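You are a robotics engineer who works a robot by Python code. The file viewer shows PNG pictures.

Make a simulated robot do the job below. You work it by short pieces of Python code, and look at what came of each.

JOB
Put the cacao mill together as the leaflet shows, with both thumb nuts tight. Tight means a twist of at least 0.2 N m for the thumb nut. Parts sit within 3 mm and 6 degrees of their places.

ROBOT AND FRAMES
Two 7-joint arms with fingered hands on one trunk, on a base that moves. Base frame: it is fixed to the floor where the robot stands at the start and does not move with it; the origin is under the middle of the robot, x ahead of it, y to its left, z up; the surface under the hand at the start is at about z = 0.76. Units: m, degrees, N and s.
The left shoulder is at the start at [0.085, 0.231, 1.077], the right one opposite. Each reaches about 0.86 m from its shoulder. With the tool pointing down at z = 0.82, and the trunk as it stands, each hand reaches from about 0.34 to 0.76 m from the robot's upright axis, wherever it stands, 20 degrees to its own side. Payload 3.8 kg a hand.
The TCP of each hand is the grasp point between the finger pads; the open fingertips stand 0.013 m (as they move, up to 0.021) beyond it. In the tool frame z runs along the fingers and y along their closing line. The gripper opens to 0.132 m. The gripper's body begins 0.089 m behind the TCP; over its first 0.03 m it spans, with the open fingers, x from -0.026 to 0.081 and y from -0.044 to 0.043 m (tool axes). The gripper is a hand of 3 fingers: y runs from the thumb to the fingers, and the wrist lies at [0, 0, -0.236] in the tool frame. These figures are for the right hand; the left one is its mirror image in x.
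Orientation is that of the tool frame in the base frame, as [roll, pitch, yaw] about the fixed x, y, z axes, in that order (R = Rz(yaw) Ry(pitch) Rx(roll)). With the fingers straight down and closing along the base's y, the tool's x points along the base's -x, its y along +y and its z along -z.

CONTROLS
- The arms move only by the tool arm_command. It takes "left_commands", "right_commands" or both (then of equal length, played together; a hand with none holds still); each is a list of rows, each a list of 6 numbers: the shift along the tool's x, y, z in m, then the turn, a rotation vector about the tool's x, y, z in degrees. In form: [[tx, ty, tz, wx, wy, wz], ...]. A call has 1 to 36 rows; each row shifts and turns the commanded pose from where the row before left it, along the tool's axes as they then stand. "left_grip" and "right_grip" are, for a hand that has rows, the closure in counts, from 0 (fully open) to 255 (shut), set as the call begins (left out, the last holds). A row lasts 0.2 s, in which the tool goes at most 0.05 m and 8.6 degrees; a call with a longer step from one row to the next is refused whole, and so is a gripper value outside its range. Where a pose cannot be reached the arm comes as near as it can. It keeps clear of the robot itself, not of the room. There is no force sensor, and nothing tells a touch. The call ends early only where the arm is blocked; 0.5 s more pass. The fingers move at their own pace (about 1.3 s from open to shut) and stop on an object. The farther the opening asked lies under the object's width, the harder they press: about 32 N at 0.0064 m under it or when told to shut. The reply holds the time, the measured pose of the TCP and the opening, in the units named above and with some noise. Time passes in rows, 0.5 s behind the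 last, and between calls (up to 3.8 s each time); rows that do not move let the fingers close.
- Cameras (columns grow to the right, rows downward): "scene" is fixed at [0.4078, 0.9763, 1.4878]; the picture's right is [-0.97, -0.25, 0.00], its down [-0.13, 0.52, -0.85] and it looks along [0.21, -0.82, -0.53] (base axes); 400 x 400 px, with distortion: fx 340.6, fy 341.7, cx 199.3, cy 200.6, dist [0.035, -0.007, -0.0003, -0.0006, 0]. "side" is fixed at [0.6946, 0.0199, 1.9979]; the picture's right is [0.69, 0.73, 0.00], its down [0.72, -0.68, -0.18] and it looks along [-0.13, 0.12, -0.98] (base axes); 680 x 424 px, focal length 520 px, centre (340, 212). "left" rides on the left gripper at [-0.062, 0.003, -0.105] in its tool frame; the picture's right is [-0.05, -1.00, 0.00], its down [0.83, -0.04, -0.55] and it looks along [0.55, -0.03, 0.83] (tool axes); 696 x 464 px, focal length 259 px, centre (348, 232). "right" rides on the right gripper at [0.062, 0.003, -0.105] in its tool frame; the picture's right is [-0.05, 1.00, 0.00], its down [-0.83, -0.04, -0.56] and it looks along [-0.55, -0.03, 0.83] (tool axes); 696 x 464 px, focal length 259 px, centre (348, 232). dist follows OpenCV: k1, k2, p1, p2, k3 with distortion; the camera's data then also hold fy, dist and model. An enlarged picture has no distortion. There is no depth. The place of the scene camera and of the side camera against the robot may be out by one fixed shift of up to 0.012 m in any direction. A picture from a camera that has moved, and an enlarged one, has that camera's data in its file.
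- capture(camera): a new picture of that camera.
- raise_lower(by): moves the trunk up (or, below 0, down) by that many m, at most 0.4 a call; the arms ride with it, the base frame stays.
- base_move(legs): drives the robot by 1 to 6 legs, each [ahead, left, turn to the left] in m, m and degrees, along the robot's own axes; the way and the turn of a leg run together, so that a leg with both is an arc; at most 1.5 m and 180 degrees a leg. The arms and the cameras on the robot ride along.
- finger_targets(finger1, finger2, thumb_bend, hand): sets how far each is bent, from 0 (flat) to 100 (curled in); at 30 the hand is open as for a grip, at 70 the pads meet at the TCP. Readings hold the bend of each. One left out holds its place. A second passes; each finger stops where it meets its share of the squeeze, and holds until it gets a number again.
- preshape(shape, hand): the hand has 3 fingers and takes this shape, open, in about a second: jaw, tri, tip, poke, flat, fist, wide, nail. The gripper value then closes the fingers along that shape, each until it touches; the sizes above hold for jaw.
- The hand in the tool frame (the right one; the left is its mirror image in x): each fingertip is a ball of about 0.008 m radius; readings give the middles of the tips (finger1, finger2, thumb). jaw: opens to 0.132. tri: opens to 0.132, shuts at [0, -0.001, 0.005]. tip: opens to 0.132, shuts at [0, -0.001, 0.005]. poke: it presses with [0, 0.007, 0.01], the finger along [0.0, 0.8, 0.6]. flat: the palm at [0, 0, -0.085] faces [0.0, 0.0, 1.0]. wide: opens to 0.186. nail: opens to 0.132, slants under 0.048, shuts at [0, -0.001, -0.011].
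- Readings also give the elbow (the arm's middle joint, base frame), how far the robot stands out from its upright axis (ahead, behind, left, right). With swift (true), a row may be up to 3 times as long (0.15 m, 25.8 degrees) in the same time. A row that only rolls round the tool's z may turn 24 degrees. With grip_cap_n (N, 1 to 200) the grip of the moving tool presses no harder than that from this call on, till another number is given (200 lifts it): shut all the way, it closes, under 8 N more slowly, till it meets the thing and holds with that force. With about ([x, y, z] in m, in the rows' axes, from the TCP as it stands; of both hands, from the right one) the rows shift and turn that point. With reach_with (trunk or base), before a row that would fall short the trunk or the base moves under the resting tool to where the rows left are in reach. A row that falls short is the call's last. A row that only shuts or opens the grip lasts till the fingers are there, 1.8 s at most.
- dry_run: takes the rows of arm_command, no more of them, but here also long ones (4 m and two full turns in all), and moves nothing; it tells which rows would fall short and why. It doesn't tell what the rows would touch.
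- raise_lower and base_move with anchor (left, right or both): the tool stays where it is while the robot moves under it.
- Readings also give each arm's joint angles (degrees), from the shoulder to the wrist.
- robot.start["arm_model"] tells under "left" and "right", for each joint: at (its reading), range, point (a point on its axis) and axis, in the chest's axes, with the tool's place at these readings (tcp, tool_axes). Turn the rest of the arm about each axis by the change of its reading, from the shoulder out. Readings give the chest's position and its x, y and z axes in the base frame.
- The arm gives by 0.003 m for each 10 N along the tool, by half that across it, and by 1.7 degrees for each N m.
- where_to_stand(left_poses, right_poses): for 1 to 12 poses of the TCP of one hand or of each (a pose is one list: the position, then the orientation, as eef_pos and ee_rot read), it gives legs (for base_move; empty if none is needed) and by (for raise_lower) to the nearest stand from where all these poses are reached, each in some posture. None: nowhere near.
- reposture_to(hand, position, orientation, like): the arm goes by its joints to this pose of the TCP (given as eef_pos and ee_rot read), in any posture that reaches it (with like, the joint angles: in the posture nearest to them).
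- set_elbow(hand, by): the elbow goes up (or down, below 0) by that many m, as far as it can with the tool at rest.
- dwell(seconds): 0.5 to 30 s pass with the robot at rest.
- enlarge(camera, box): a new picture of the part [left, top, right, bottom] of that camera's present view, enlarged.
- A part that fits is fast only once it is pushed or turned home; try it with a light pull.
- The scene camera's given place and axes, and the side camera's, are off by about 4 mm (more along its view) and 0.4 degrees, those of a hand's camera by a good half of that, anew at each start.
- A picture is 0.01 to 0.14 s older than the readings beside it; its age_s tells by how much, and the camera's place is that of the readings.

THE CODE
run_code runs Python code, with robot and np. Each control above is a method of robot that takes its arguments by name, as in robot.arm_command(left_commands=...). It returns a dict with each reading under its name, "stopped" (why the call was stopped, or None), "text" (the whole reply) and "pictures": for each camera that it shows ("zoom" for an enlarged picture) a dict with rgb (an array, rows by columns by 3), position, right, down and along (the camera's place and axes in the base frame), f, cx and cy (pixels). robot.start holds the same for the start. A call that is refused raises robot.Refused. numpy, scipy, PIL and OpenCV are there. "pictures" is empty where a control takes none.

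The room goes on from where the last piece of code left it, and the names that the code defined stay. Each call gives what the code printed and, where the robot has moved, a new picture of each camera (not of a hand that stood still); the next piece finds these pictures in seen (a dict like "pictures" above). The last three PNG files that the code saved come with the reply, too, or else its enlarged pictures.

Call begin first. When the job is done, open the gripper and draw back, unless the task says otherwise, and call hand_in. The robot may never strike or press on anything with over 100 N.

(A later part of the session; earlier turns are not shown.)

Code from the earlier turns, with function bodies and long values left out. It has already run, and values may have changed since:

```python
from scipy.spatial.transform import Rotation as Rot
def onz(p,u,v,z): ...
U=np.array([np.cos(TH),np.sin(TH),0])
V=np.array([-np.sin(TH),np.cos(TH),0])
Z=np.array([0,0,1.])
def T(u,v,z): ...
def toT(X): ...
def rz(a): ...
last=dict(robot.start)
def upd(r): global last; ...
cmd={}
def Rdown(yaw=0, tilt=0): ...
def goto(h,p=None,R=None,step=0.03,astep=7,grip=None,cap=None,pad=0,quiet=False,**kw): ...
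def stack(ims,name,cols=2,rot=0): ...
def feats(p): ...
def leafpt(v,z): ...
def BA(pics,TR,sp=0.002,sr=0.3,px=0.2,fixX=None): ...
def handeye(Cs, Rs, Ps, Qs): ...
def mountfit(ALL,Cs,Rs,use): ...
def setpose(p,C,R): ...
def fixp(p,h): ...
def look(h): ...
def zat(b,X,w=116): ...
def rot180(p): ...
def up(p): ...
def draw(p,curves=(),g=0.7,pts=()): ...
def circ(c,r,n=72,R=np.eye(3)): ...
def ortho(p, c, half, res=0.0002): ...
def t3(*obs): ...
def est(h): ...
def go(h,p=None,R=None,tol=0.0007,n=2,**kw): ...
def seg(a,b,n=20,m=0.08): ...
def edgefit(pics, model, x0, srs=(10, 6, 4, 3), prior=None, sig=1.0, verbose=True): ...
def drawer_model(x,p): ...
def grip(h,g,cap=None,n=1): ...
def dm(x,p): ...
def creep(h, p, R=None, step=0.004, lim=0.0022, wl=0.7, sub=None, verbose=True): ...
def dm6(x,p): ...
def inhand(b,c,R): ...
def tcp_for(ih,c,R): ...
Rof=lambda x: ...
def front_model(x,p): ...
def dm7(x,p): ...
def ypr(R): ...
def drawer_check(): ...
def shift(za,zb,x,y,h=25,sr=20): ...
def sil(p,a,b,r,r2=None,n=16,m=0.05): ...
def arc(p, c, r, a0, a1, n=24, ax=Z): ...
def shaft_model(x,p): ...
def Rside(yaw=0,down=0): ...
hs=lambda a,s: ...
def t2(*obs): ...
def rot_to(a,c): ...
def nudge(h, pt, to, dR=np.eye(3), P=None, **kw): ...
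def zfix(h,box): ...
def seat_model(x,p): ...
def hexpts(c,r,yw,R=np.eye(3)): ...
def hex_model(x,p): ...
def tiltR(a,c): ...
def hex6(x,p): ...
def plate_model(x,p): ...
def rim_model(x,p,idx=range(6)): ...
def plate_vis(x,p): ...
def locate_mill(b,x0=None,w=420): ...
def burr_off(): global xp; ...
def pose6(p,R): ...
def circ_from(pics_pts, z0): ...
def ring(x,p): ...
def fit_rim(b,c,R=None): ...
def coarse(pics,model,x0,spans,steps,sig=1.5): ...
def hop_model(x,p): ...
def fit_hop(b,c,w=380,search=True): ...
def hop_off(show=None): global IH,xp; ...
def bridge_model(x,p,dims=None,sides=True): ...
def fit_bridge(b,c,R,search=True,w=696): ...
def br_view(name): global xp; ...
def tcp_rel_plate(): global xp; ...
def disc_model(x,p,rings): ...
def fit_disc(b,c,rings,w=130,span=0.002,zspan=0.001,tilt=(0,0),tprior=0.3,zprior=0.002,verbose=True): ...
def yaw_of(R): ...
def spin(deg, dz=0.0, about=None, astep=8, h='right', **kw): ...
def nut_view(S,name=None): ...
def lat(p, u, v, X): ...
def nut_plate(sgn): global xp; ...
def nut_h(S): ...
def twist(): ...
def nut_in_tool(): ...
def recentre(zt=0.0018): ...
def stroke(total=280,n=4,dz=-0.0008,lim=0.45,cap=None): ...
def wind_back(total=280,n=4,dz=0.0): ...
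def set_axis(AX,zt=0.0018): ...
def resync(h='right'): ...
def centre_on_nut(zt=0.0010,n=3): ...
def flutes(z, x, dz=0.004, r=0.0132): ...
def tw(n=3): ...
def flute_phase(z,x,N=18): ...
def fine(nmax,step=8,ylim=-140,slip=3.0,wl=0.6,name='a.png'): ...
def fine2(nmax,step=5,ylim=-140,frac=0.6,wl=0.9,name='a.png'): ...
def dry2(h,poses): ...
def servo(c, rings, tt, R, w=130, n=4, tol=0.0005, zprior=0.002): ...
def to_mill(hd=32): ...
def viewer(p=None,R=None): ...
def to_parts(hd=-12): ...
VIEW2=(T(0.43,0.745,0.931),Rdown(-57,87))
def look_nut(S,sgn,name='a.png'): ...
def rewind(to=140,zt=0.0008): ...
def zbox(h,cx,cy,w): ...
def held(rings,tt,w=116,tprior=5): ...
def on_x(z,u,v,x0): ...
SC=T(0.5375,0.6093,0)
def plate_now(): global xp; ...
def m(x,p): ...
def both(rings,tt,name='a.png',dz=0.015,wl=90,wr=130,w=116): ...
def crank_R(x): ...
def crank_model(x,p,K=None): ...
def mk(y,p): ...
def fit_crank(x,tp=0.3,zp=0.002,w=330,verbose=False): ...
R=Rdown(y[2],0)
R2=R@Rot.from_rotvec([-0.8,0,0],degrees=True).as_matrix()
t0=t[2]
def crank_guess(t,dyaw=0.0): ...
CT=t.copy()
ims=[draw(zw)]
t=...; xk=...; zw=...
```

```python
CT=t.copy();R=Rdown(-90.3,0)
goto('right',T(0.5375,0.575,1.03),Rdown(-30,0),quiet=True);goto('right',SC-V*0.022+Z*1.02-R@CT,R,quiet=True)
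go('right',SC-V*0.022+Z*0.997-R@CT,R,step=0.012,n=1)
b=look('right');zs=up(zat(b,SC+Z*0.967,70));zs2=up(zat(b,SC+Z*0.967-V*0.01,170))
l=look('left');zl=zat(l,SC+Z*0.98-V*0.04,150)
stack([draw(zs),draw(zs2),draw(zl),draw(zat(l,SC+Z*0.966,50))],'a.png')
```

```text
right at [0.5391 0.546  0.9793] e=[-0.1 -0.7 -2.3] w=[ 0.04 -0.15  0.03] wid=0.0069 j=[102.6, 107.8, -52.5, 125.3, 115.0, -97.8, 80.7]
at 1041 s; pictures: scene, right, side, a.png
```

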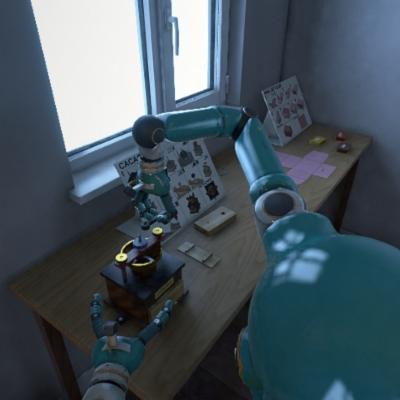

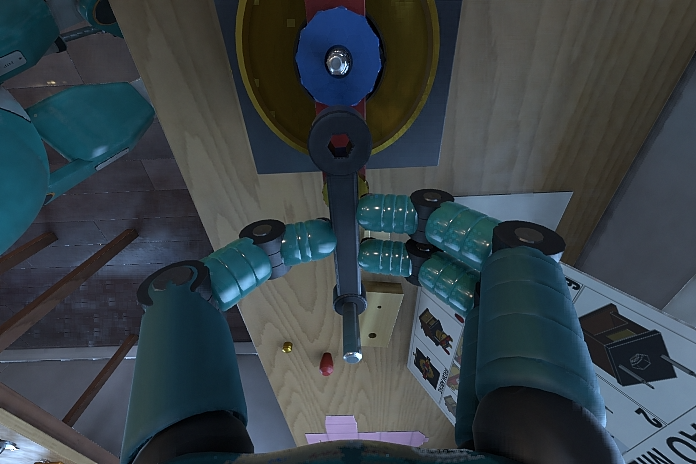

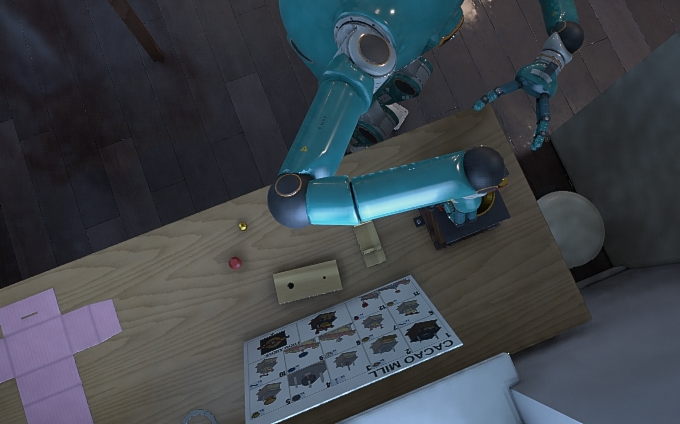

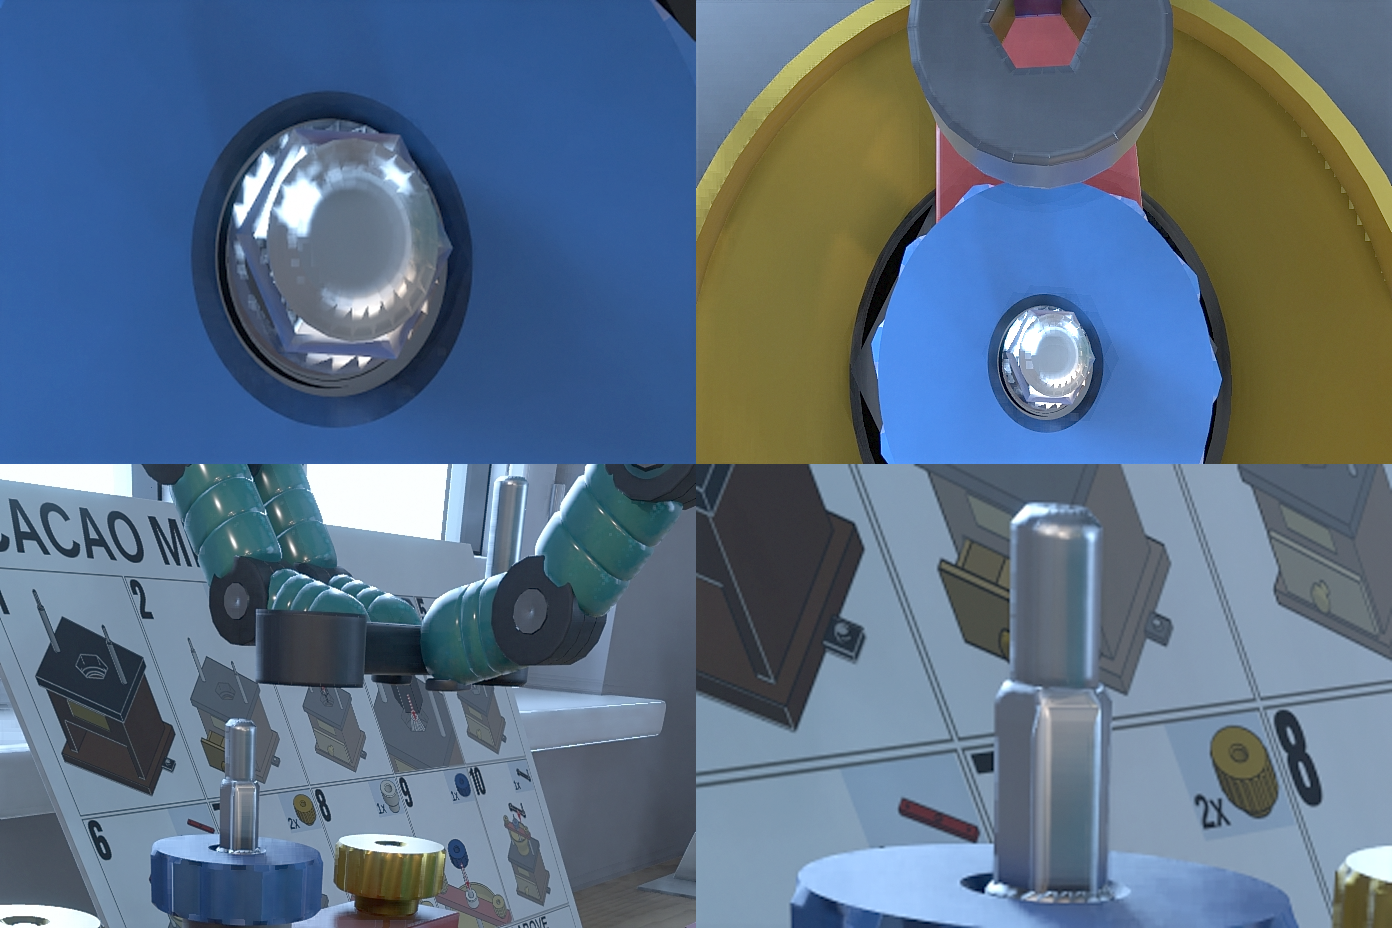

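```python
hv=[(298,129),(401,135),(454,248),(396,359),(283,350),(241,238)]
H=np.array([toT(onz(zs,u,v,0.9655)) for u,v in hv]);Hc=H.mean(0);A=np.degrees(np.arctan2((H-Hc)[:,1],(H-Hc)[:,0]))
print(Hc,np.round(np.linalg.norm(H-Hc,axis=1)*1e3,2),np.round(A,1),np.round((A+30)%60-30,1),np.mean((A+30)%60-30))
print('tip',toT(onz(zs,361,236,0.9773)),'ring',toT(onz(zs,331,259,0.955)))
xk,t,zh,zw=fit_crank(crank_guess(CT),tp=3)
pl=plate_now();print(pl)
```

```text
[0.5374 0.6097 0.9655] [4.11 4.17 4.17 4.12 4.2  4.02] [ -67.5 -125.9  174.1  113.    51.4   -4.8] [-7.5 -5.9 -5.9 -7.  -8.6 -4.8] -6.613611676790032
tip [0.5373 0.6096 0.9773] ring [0.5377 0.6102 0.955 ]
hub in tool [ 40.6  -1.7 -15.9] [  0.5376   0.5866   0.9952 -90.6639   1.295   -1.6987] yaw diff -0.39 lag [-0.1 -0.7 -2.3] wid 0.0069
[ 0.5371  0.6095  0.87   -0.4306]
at 1041 s; pictures: 2912_zoom.png, 2913_zoom.png, 2915_zoom.png
```

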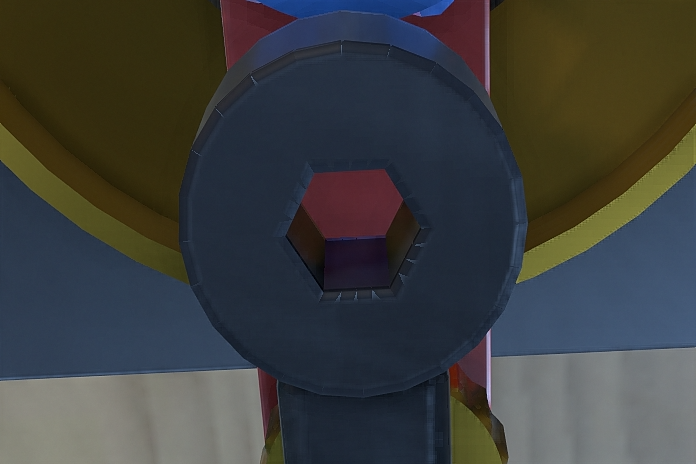

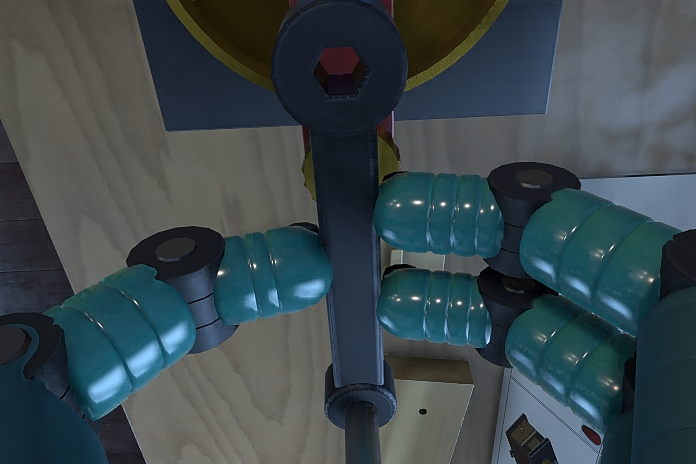

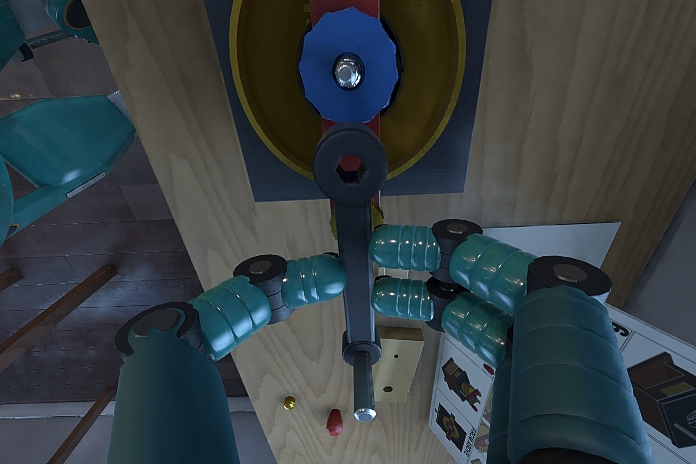

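```python
P,Q=est('right');xn=xk.copy();xn[4]=0.8;xn[5]=-1.4
R=crank_R([0,0,0,-96.6,0,0])@crank_R(xn).T@Q;CT=t.copy()
SH=T(0.5374,0.6097,0)
resync();go('right',SH+Z*0.995-R@CT,R,step=0.008,n=2)
def crank_look(name='a.png',zz_=None):
    global CT
    xk,t,zh,zw=fit_crank(crank_guess(CT,-0.3),tp=1.5);pl=plate_now();print('hub by plate',np.round((xk[:3]-pl[:3])*1e3,1))
    zl=zat(look('left'),SH+Z*(xk[2]-0.012),80);ims=[draw(zh),draw(zl)]
    if name: stack(ims,name)
    return xk,t,zh,zl,ims
xk,t,zh,zl,_=crank_look()
```

```text
right at [0.5349 0.5695 0.9795] e=[-0.2  0.5 -0.1] w=[-0.21  0.11  0.12] wid=0.0069 j=[109.6, 102.3, -57.6, 125.7, 113.1, -99.6, 92.4]
hub in tool [ 40.6  -1.7 -15.9] [  0.5372   0.6103   0.9947 -96.4177   0.2014  -0.5856] yaw diff -0.33 lag [-0.2  0.5 -0.1] wid 0.0069
hub by plate [  0.6   0.8 124.2]
at 1043 s; pictures: scene, right, side, a.png
```

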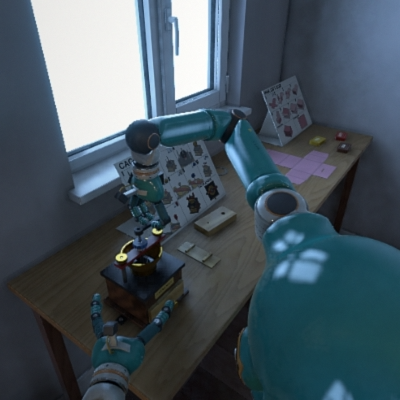

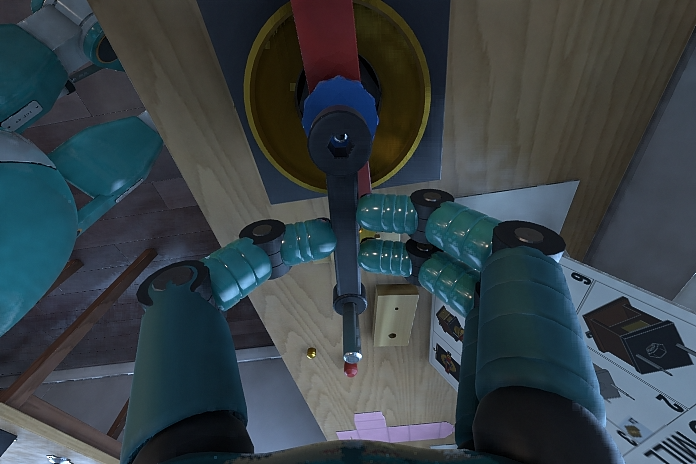

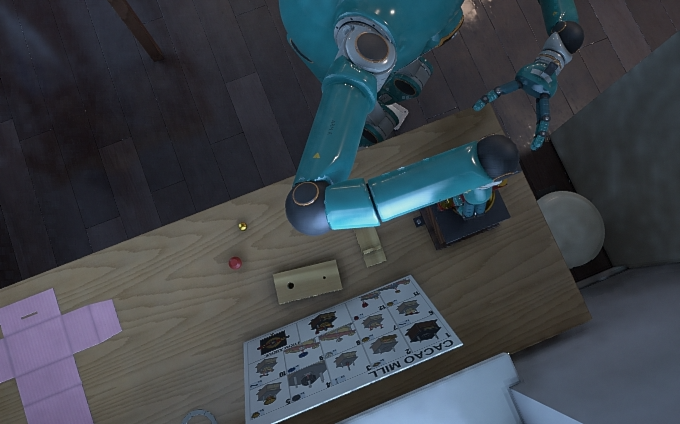

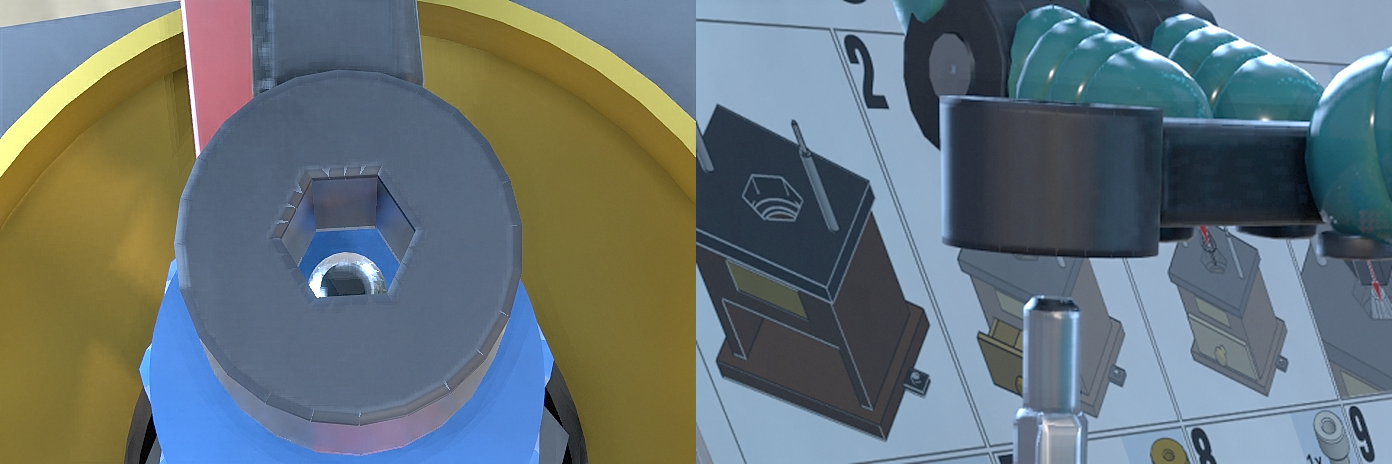

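```python
goto('right',cmd['right'][0]-V*0.0004-Z*0.002,R,quiet=True,pad=1)
ims=[]
for dz in (0.005,0.004,0.003):
    goto('right',cmd['right'][0]-Z*dz,R,step=0.003,quiet=True,pad=1)
    xk,t,zh,zl,im=crank_look(None);ims=ims[-2:]+im
    if t[2]<CT[2]-0.001: print('shifted');break
stack(ims,'a.png')
```

```text
hub in tool [ 40.7  -1.4 -14. ] [  0.5388   0.6109   0.9858 -96.8619  -2.119   -0.9164] yaw diff -0.77 lag [ 1.1  1.5 -0.1] wid 0.0065
hub by plate [  1.5   0.3 115.4]
hub in tool [ 40.7  -1.4 -14. ] [  0.5377   0.6099   0.9815 -96.9149  -2.1374  -1.2297] yaw diff -0.83 lag [-0.   0.4 -0.4] wid 0.0065
hub by plate [  1.7   0.6 111.2]
hub in tool [ 40.7  -1.4 -14.2] [  0.5368   0.6092   0.9791 -96.9264  -1.8734  -1.1472] yaw diff -0.84 lag [-0.9 -0.2  0. ] wid 0.0065
hub by plate [  0.7  -0.2 109.1]
at 1045 s; pictures: scene, right, side, a.png
```

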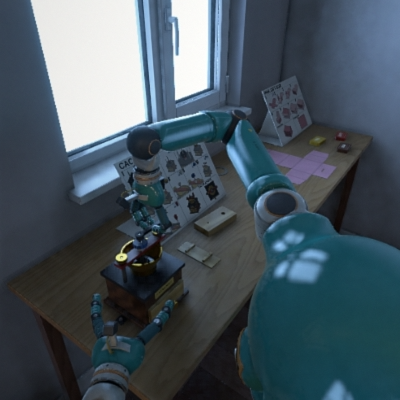

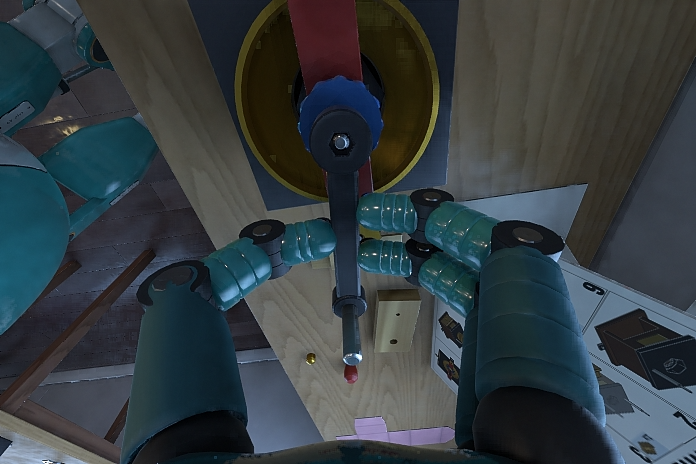

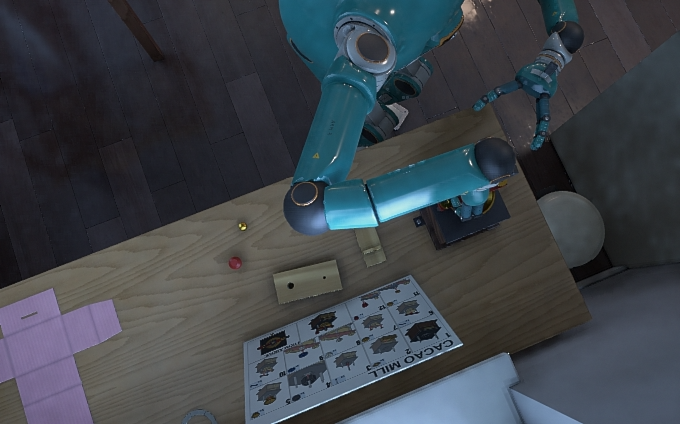

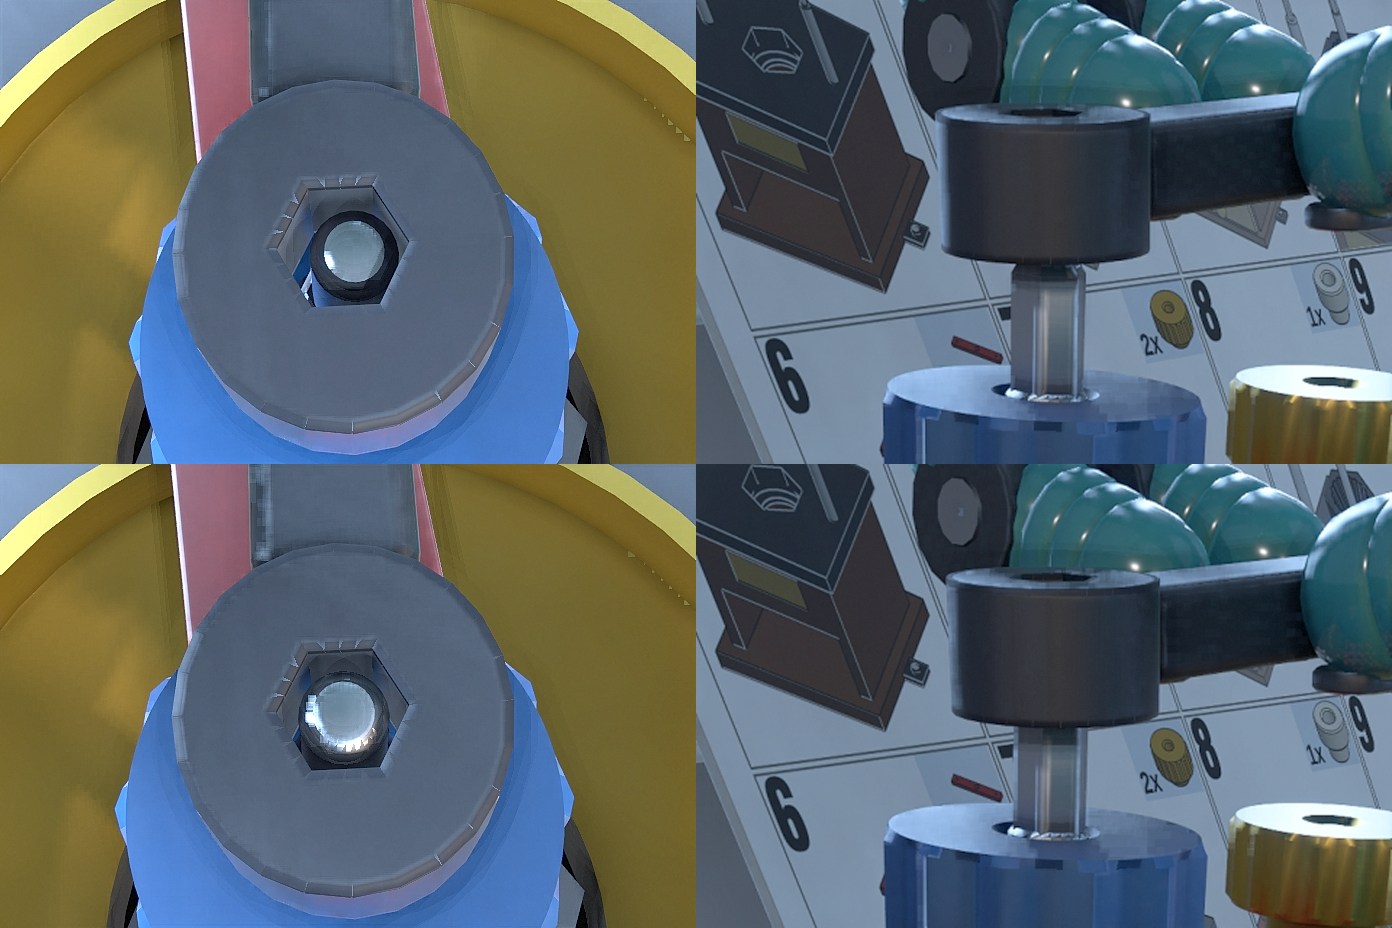

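```python
CT=t.copy()
def turn_about(h,tool_pt,Rw,dp=np.zeros(3),**kw):
    p,R=cmd[h];c=p+R@tool_pt;R1=Rw@R
    return goto(h,c+dp-R1@tool_pt,R1,quiet=True,**kw)
Rw=crank_R([0,0,0,-96.6,-0.4,-0.4])@crank_R(xk).T
turn_about('right',CT+np.array([0,0,0.011]),Rw,pad=1);R=cmd['right'][1]
ims=[]
for i in range(5):
    goto('right',cmd['right'][0]-Z*0.002,R,step=0.003,quiet=True,pad=1)
    xk,t,zh,zl,im=crank_look(None);ims=ims[-2:]+im
    if t[2]<CT[2]-0.002: print('shifted');break
stack(ims,'a.png')
```

```text
hub in tool [ 40.7  -2.  -14.3] [  0.537    0.6089   0.9774 -96.1324  -0.4581   0.1769] yaw diff 0.01 lag [-0.2 -0.2  0. ] wid 0.007
hub by plate [  0.5  -0.  107.3]
hub in tool [ 40.7  -2.  -14.3] [  0.5348   0.6093   0.9753 -96.141   -0.3792   0.4509] yaw diff -0.06 lag [-2.3  0.2 -0.1] wid 0.007
hub by plate [ -0.5  -0.6 105.1]
hub in tool [ 40.7  -2.  -14.3] [  0.5364   0.6091   0.9734 -96.2127  -0.2998   0.1345] yaw diff -0.08 lag [-0.8 -0.   0. ] wid 0.007
hub by plate [ -0.5  -0.7 102.9]
hub in tool [ 40.5  -2.3 -15.7] [  0.5349   0.6083   0.9728 -96.4705   1.0408   0.2695] yaw diff -0.34 lag [-1.9 -0.6  0.1] wid 0.0067
hub by plate [ -0.9  -0.8 102.9]
hub in tool [ 40.5  -2.3 -16.1] [  0.5359   0.609    0.9714 -96.5003   1.2959  -0.2157] yaw diff -0.34 lag [-0.9 -0.   0.3] wid 0.0066
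hub by plate [ -0.9  -0.8 100.9]
at 1049 s; pictures: scene, right, side, a.png
```

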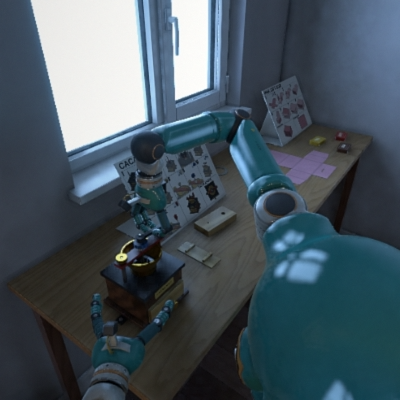

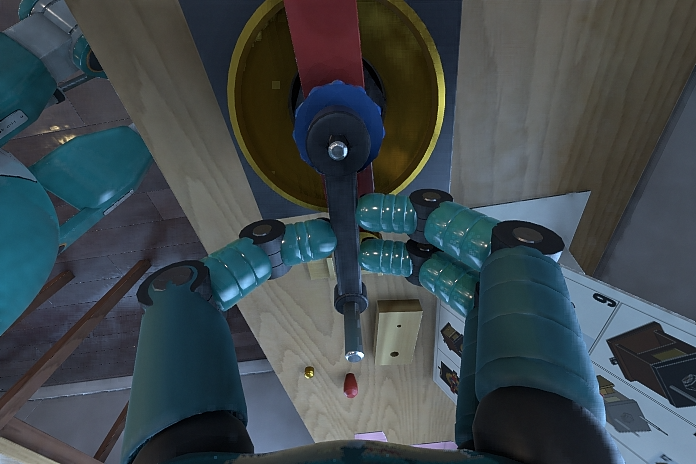

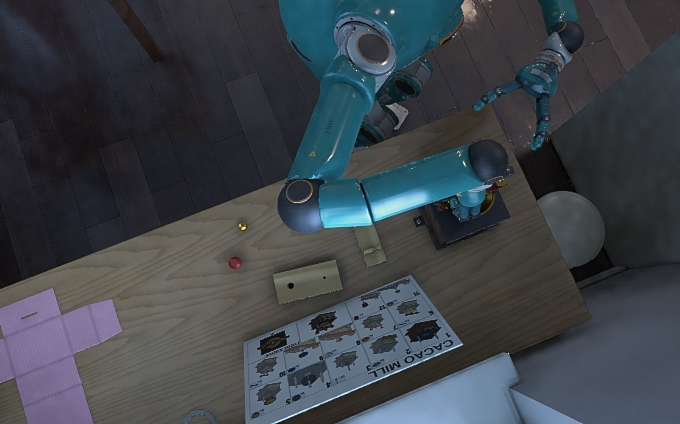

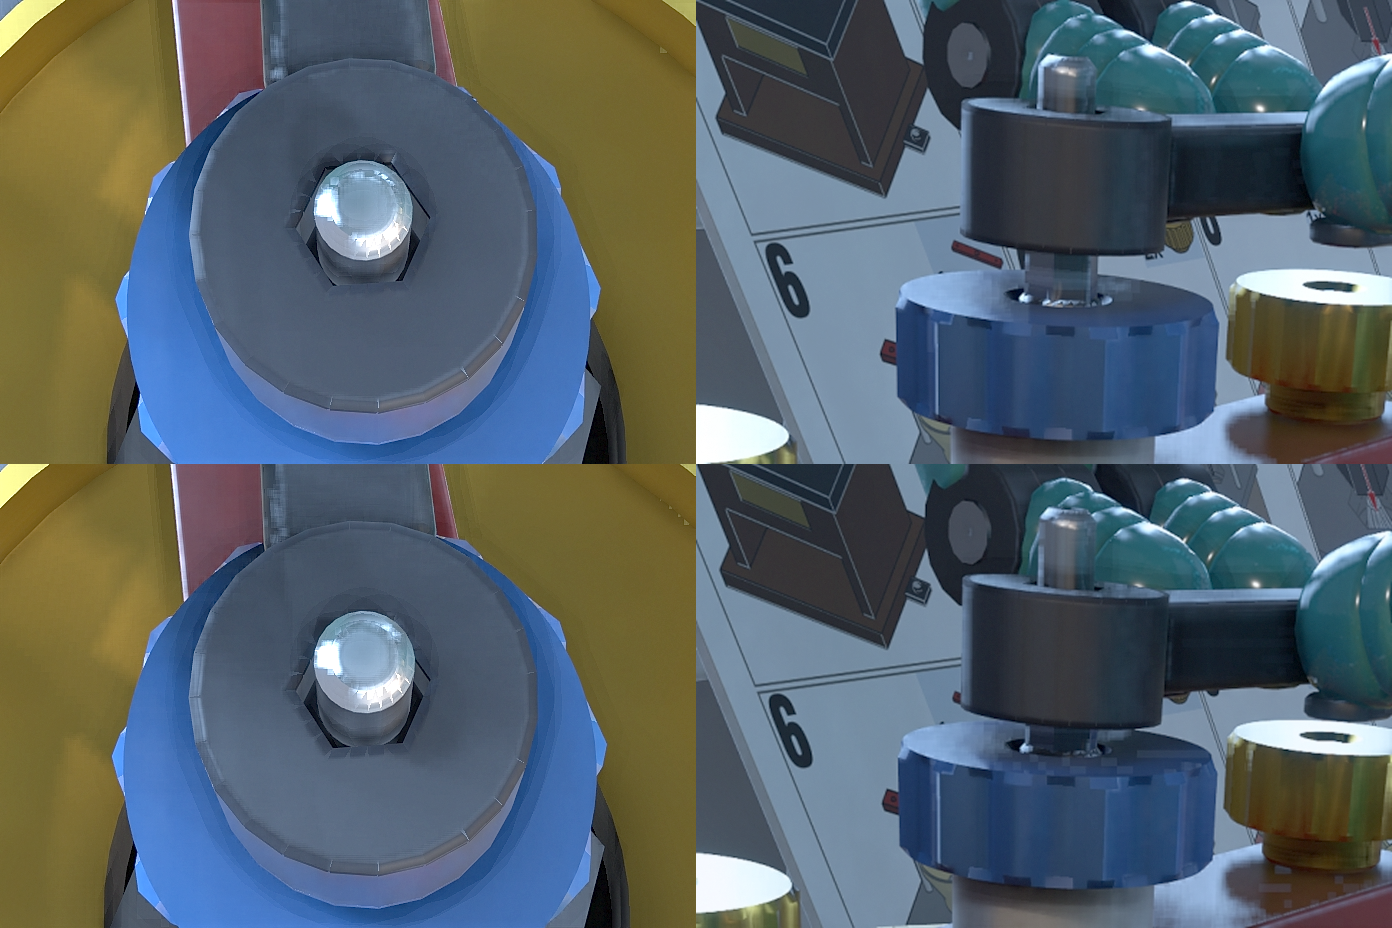

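```python
CT=t.copy()
goto('right',cmd['right'][0]+U*0.0010+V*0.0008,R,quiet=True,pad=1)
xk,t,zh,zl,im=crank_look(None)
for i in range(2):
    goto('right',cmd['right'][0]-Z*0.0015,R,step=0.003,quiet=True,pad=1)
    xk,t,zh,zl,im=crank_look(None)
ims=im;CT=t.copy()
turn_about('right',CT,rz(-90.4-xk[3]),astep=2,pad=1);R=cmd['right'][1]
xk,t,zh,zl,im=crank_look(None)
stack(ims+im,'a.png')
```

```text
hub in tool [ 40.6  -2.2 -16.3] [  0.5373   0.61     0.971  -96.4704   0.8576   0.0439] yaw diff -0.32 lag [-0.5  0.1 -0.3] wid 0.0066
hub by plate [  0.   -0.  100.9]
hub in tool [ 40.4  -2.2 -16.6] [  0.5372   0.6098   0.9708 -96.5604   1.6323  -0.0772] yaw diff -0.41 lag [-0.6  0.1  0.7] wid 0.0067
hub by plate [ -0.    0.6 100.7]
hub in tool [ 40.2  -2.3 -17.3] [  0.5361   0.6089   0.9708 -96.514    1.7709  -0.1228] yaw diff -0.39 lag [-1.5 -0.6  1.4] wid 0.0067
hub by plate [ -0.3   0.3 100.4]
hub in tool [ 40.6  -1.7 -17.8] [  0.5385   0.6102   0.9712 -90.5273   0.9345   1.9597] yaw diff -0.23 lag [0.1 0.4 1.1] wid 0.0072
hub by plate [  0.7   0.5 101.3]
at 1052 s; pictures: scene, right, side, a.png
```

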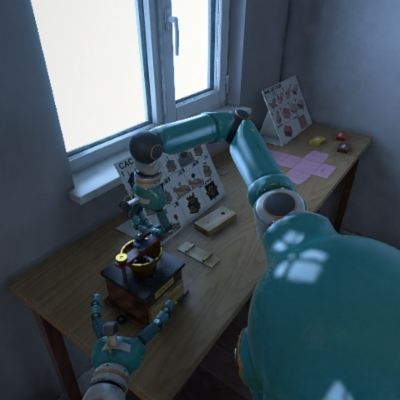

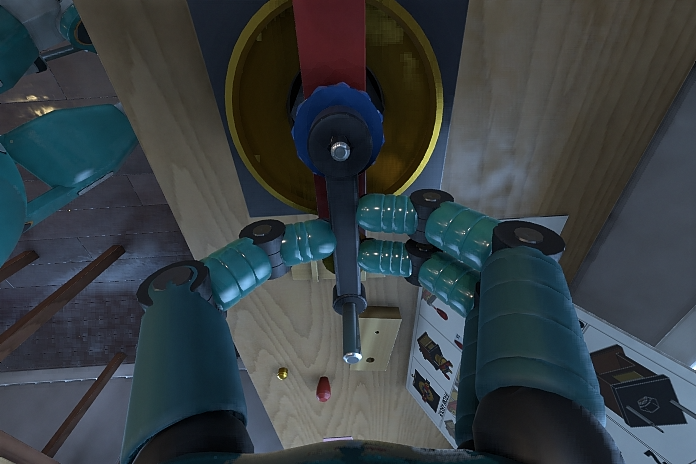

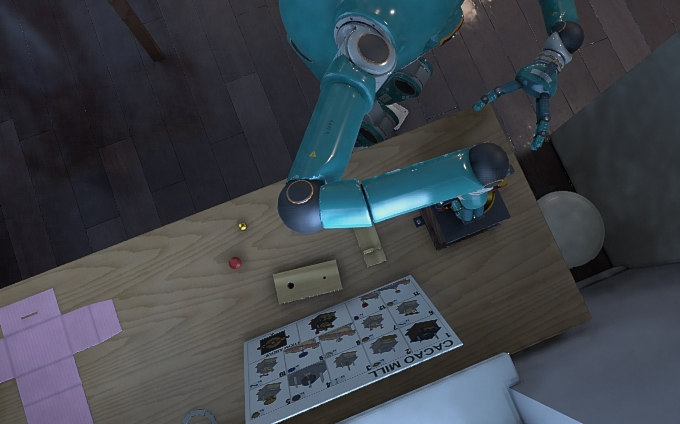

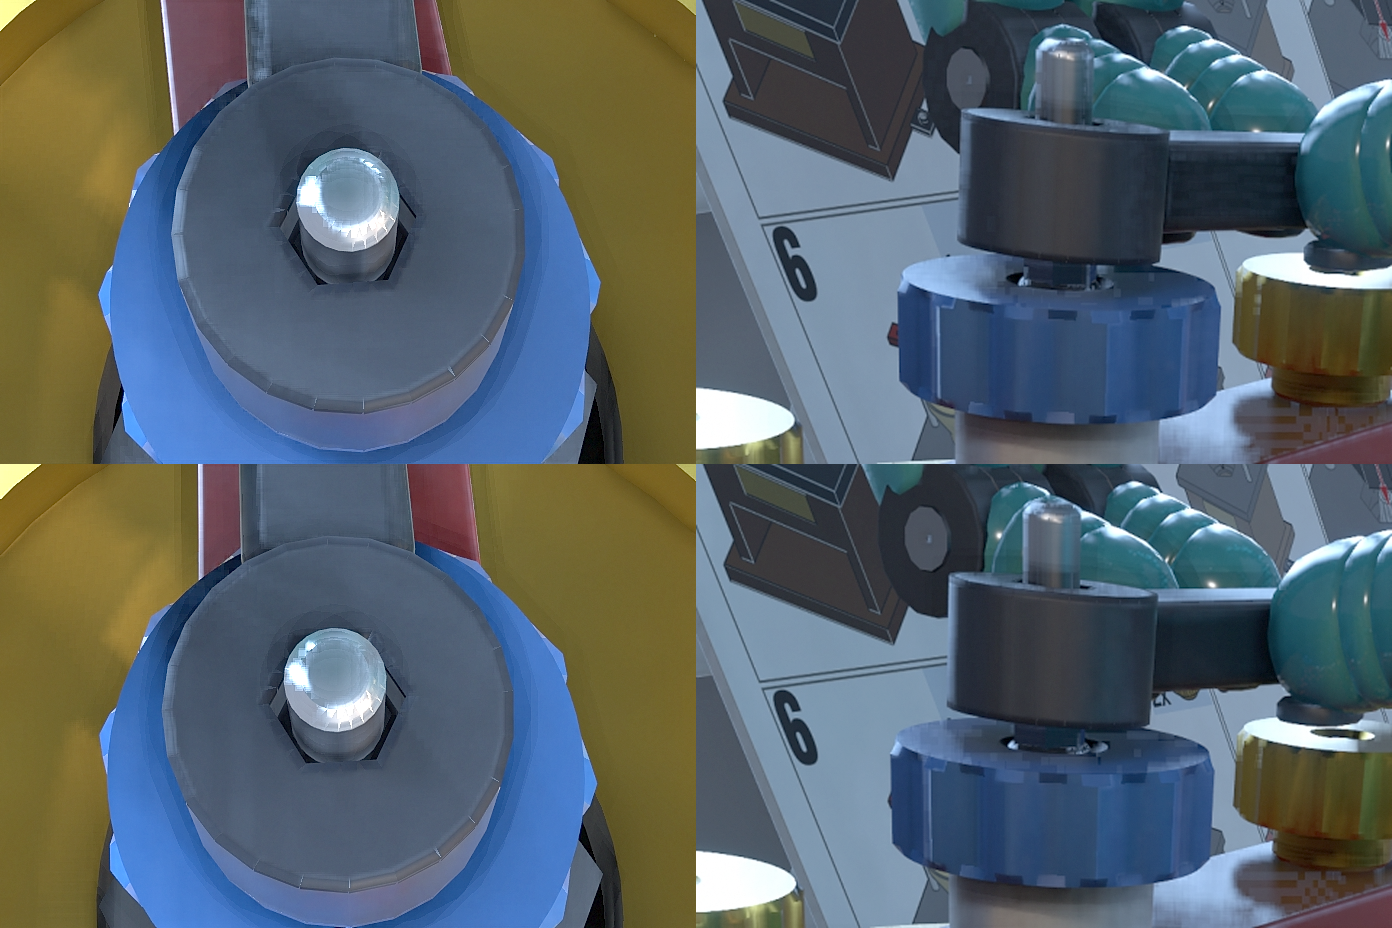

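```python
CT=t.copy()
Rw=crank_R([0,0,0,-90.4,-1.5,0.5])@crank_R([0,0,0,-90.5,0.9,1.5]).T
turn_about('right',CT+np.array([0,0,0.007]),Rw,dp=-U*0.0004,pad=1);R=cmd['right'][1]
xk,t,zh,zl,im=crank_look(None);ims=im
goto('right',cmd['right'][0]-Z*0.001,R,quiet=True,pad=1)
xk,t,zh,zl,im=crank_look(None)
stack(ims+im,'a.png')
```

```text
hub in tool [ 40.5  -1.9 -16.1] [  0.5389   0.6108   0.9692 -89.9764  -0.103    0.0651] yaw diff -0.24 lag [1.2 0.9 0.9] wid 0.007
hub by plate [ 0.4  1.1 98.4]
hub in tool [ 40.5  -1.8 -16.9] [  0.5377   0.6102   0.9674 -89.9915   0.4913  -0.3322] yaw diff -0.31 lag [-0.1  0.2 -0.5] wid 0.007
hub by plate [ 0.4  0.5 97.9]
at 1054 s; pictures: scene, side, a.png
```

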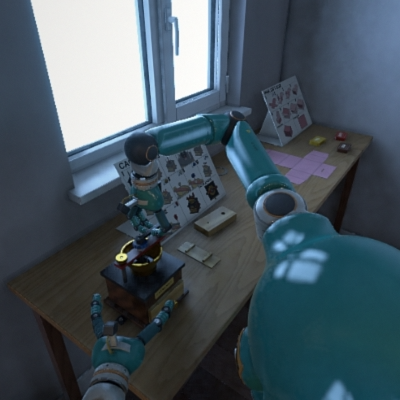

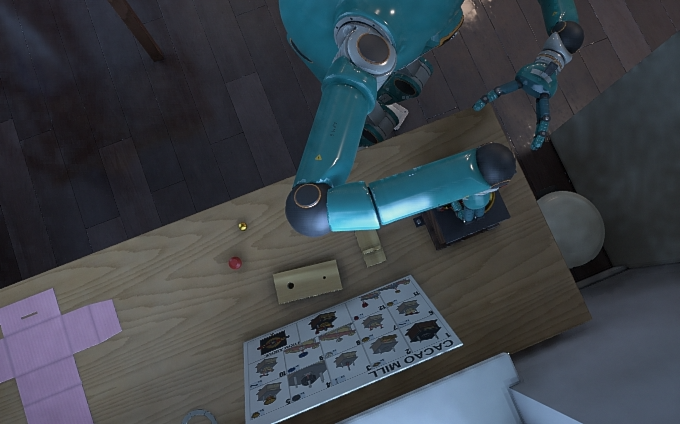

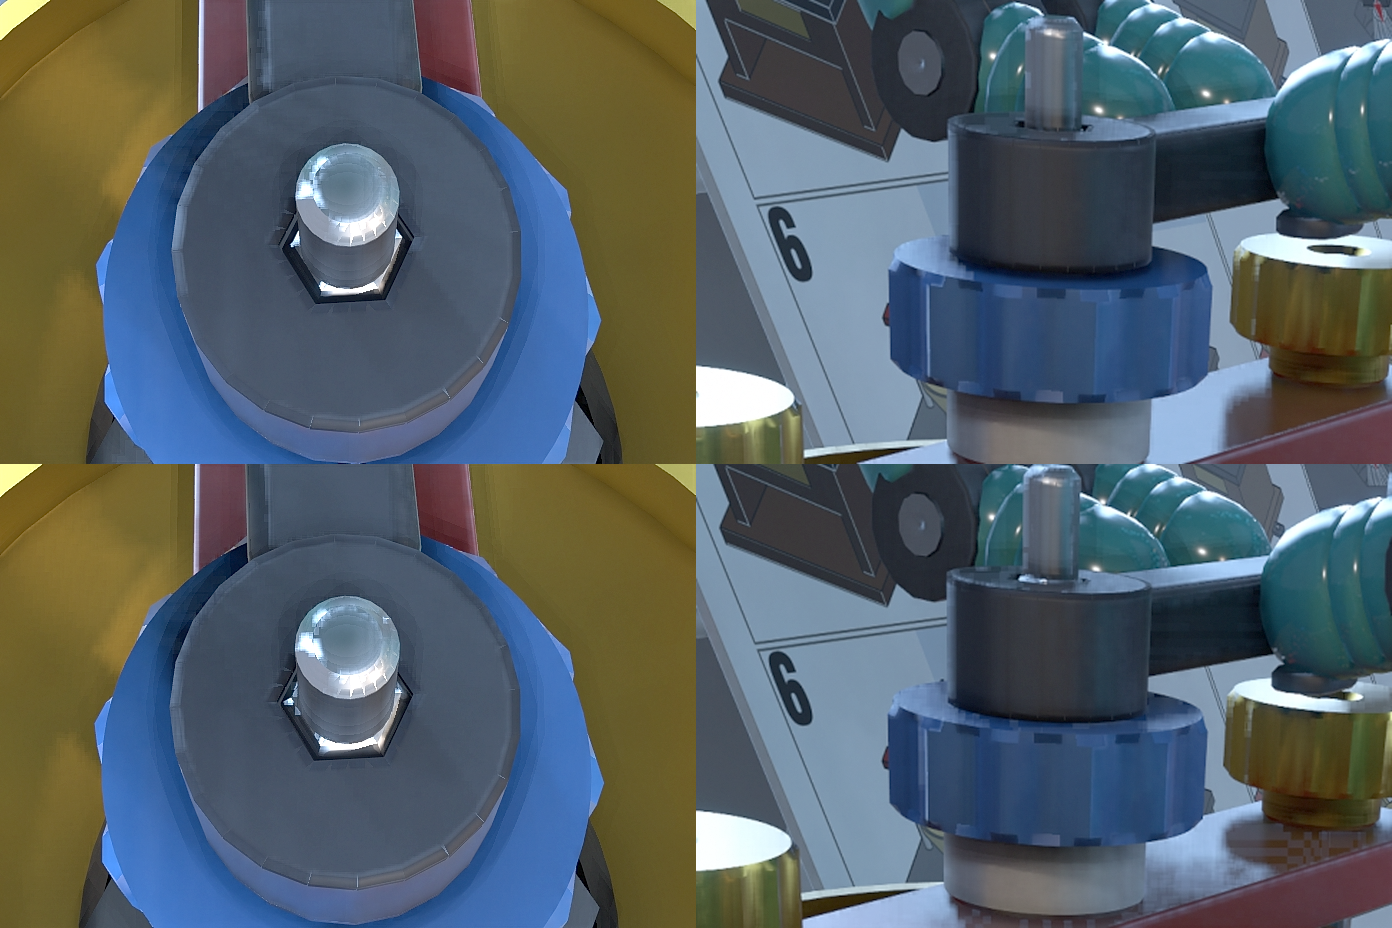

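```python
grip('right',200,cap=5,n=3)
xk,t,zh,zl,im=crank_look(None)
resync();goto('right',cmd['right'][0]+Z*0.075,Rdown(-90,0),step=0.012,quiet=True)
xk,t,zh,zw=fit_crank(np.array([0.5376,0.6098,0.968,-90,0,0]),tp=2,w=260)
l=look('left');stack([draw(zw,crank_model(xk,zw)),draw(zat(l,SH+Z*0.965-V*0.03,170))],'a.png')
```

```text
grip 200 w 0.0278 [66.0, 66.0, 50.0] [[0.0119, 0.0216, -0.0118], [-0.0115, 0.0222, -0.0103], [-0.0007, -0.0229, -0.0127]] None
hub in tool [ 39.5  -1.9 -18. ] [  0.5376   0.6092   0.9688 -90.1929   0.0308   1.4584] yaw diff -0.52 lag [-0.1  0.1 -0.3] wid 0.0278
hub by plate [ 0.2 -0.7 99.2]
hub in tool [39.5 -2.6 53.6] [  0.5372   0.6088   0.975  -90.2296   4.8591  -2.0664] yaw diff -0.1 lag [-0.2 -0.1  1.5] wid 0.0278
at 1057 s; pictures: scene, right, side, a.png
```

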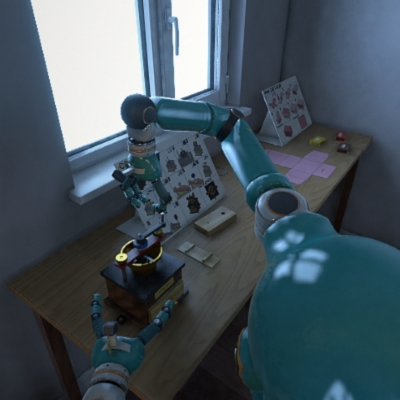

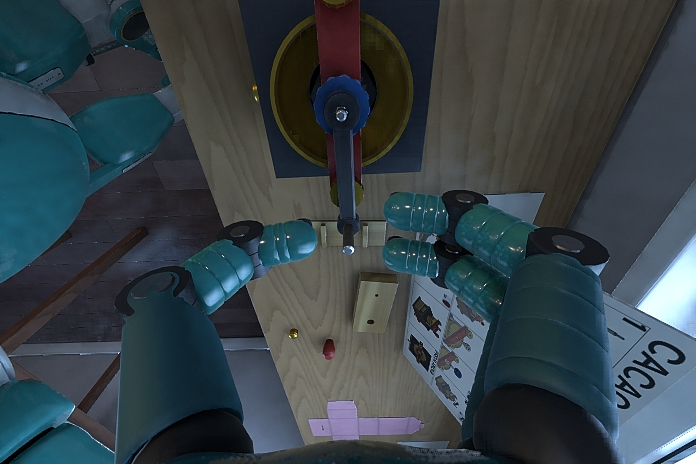

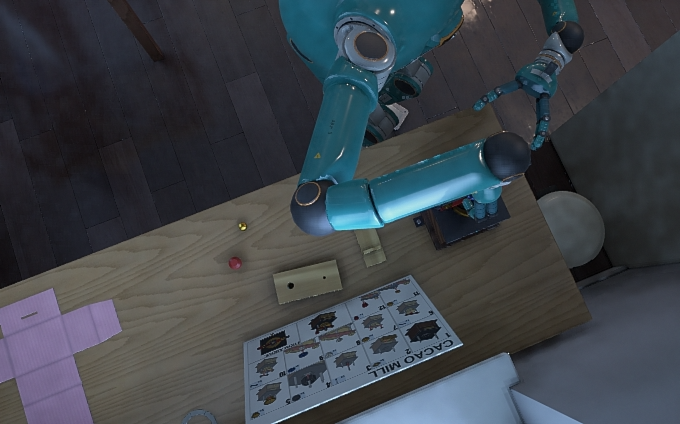

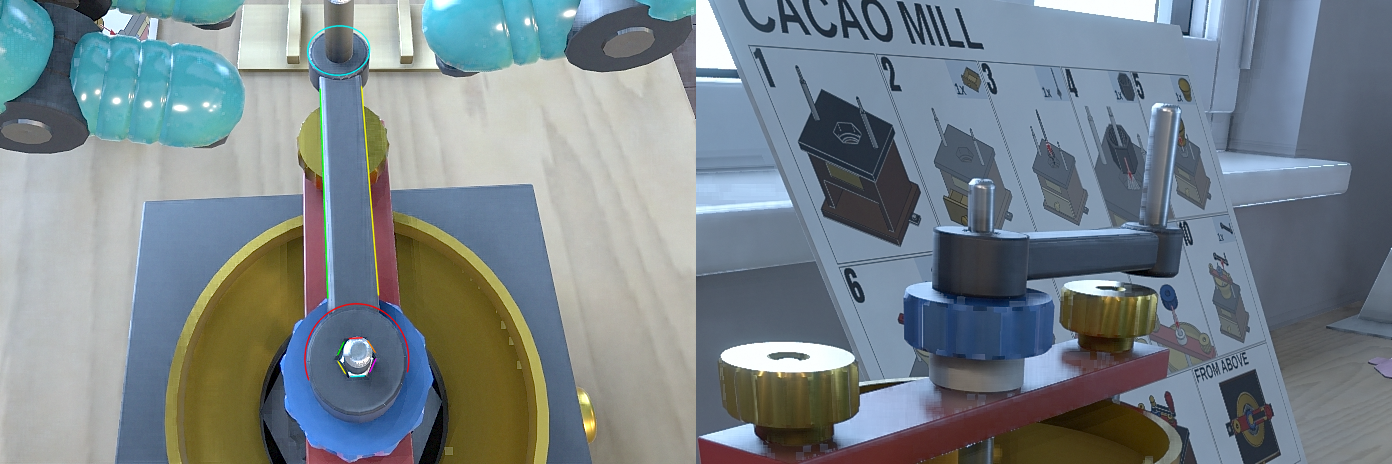

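```python
goto('right',T(0.52,0.575,1.045),Rdown(-30,0),quiet=True);goto('right',T(0.51,0.58,1.045),Rdown(30,0),quiet=True)
to_parts(-15)
R=Rdown(0,0)
goto('right',T(0.385,0.14,0.97),R,quiet=True)
upd(robot.preshape(shape='jaw',hand='right'));grip('right',180,cap=8,n=2)
go('right',T(0.388,0.12,0.85),R,n=0)
c=T(0.388,0.12,0.772);z1=up(zat(look('right'),c,100))
go('right',T(0.388,0.12,0.81),R,n=0)
z2=up(zat(look('right'),c,116));l=look('left');z3=zat(l,c,40);z4=zat(l,T(0.46,0.072,0.78),40)
stack([draw(z1),draw(z2),draw(z3),draw(z4)],'a.png')
```

```text
left T=[0.4217 0.9002 1.1769] err_mm=[0. 0. 0.] werr=[0. 0. 0.] w=0.132 j=[69.4, 53.6, -16.9, 114.2, -78.0, 60.7, -102.5] right T=[0.5107 0.5811 1.1241] err_mm=[0. 0. 0.] werr=[0. 0. 0.] w=0.0278 j=[89.3, 85.7, -34.1, 116.2, 114.9, -115.0, -26.8]
None (np.float64(0.04079377821028868), np.float64(0.6259536066349725), -15.0)
grip 180 w 0.0393 [59.0, 59.0, 58.0] [[0.0122, 0.0259, 0.0045], [-0.012, 0.0259, 0.0052], [0.0005, -0.03, 0.0042]] None
right at [0.3885 0.1187 0.8498] e=[ 0.5 -1.3 -0.2] w=[ 0.12  0.02 -0.  ] wid=0.0401 j=[64.1, 83.6, -54.0, 99.0, 88.1, -80.1, -73.6]
right at [0.3892 0.119  0.8094] e=[ 1.2 -1.  -0.6] w=[ 0.08 -0.02  0.02] wid=0.0401 j=[61.2, 80.6, -55.5, 96.9, 84.9, -76.4, -73.8]
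at 1076 s; pictures: scene, right, left, side, a.png
```

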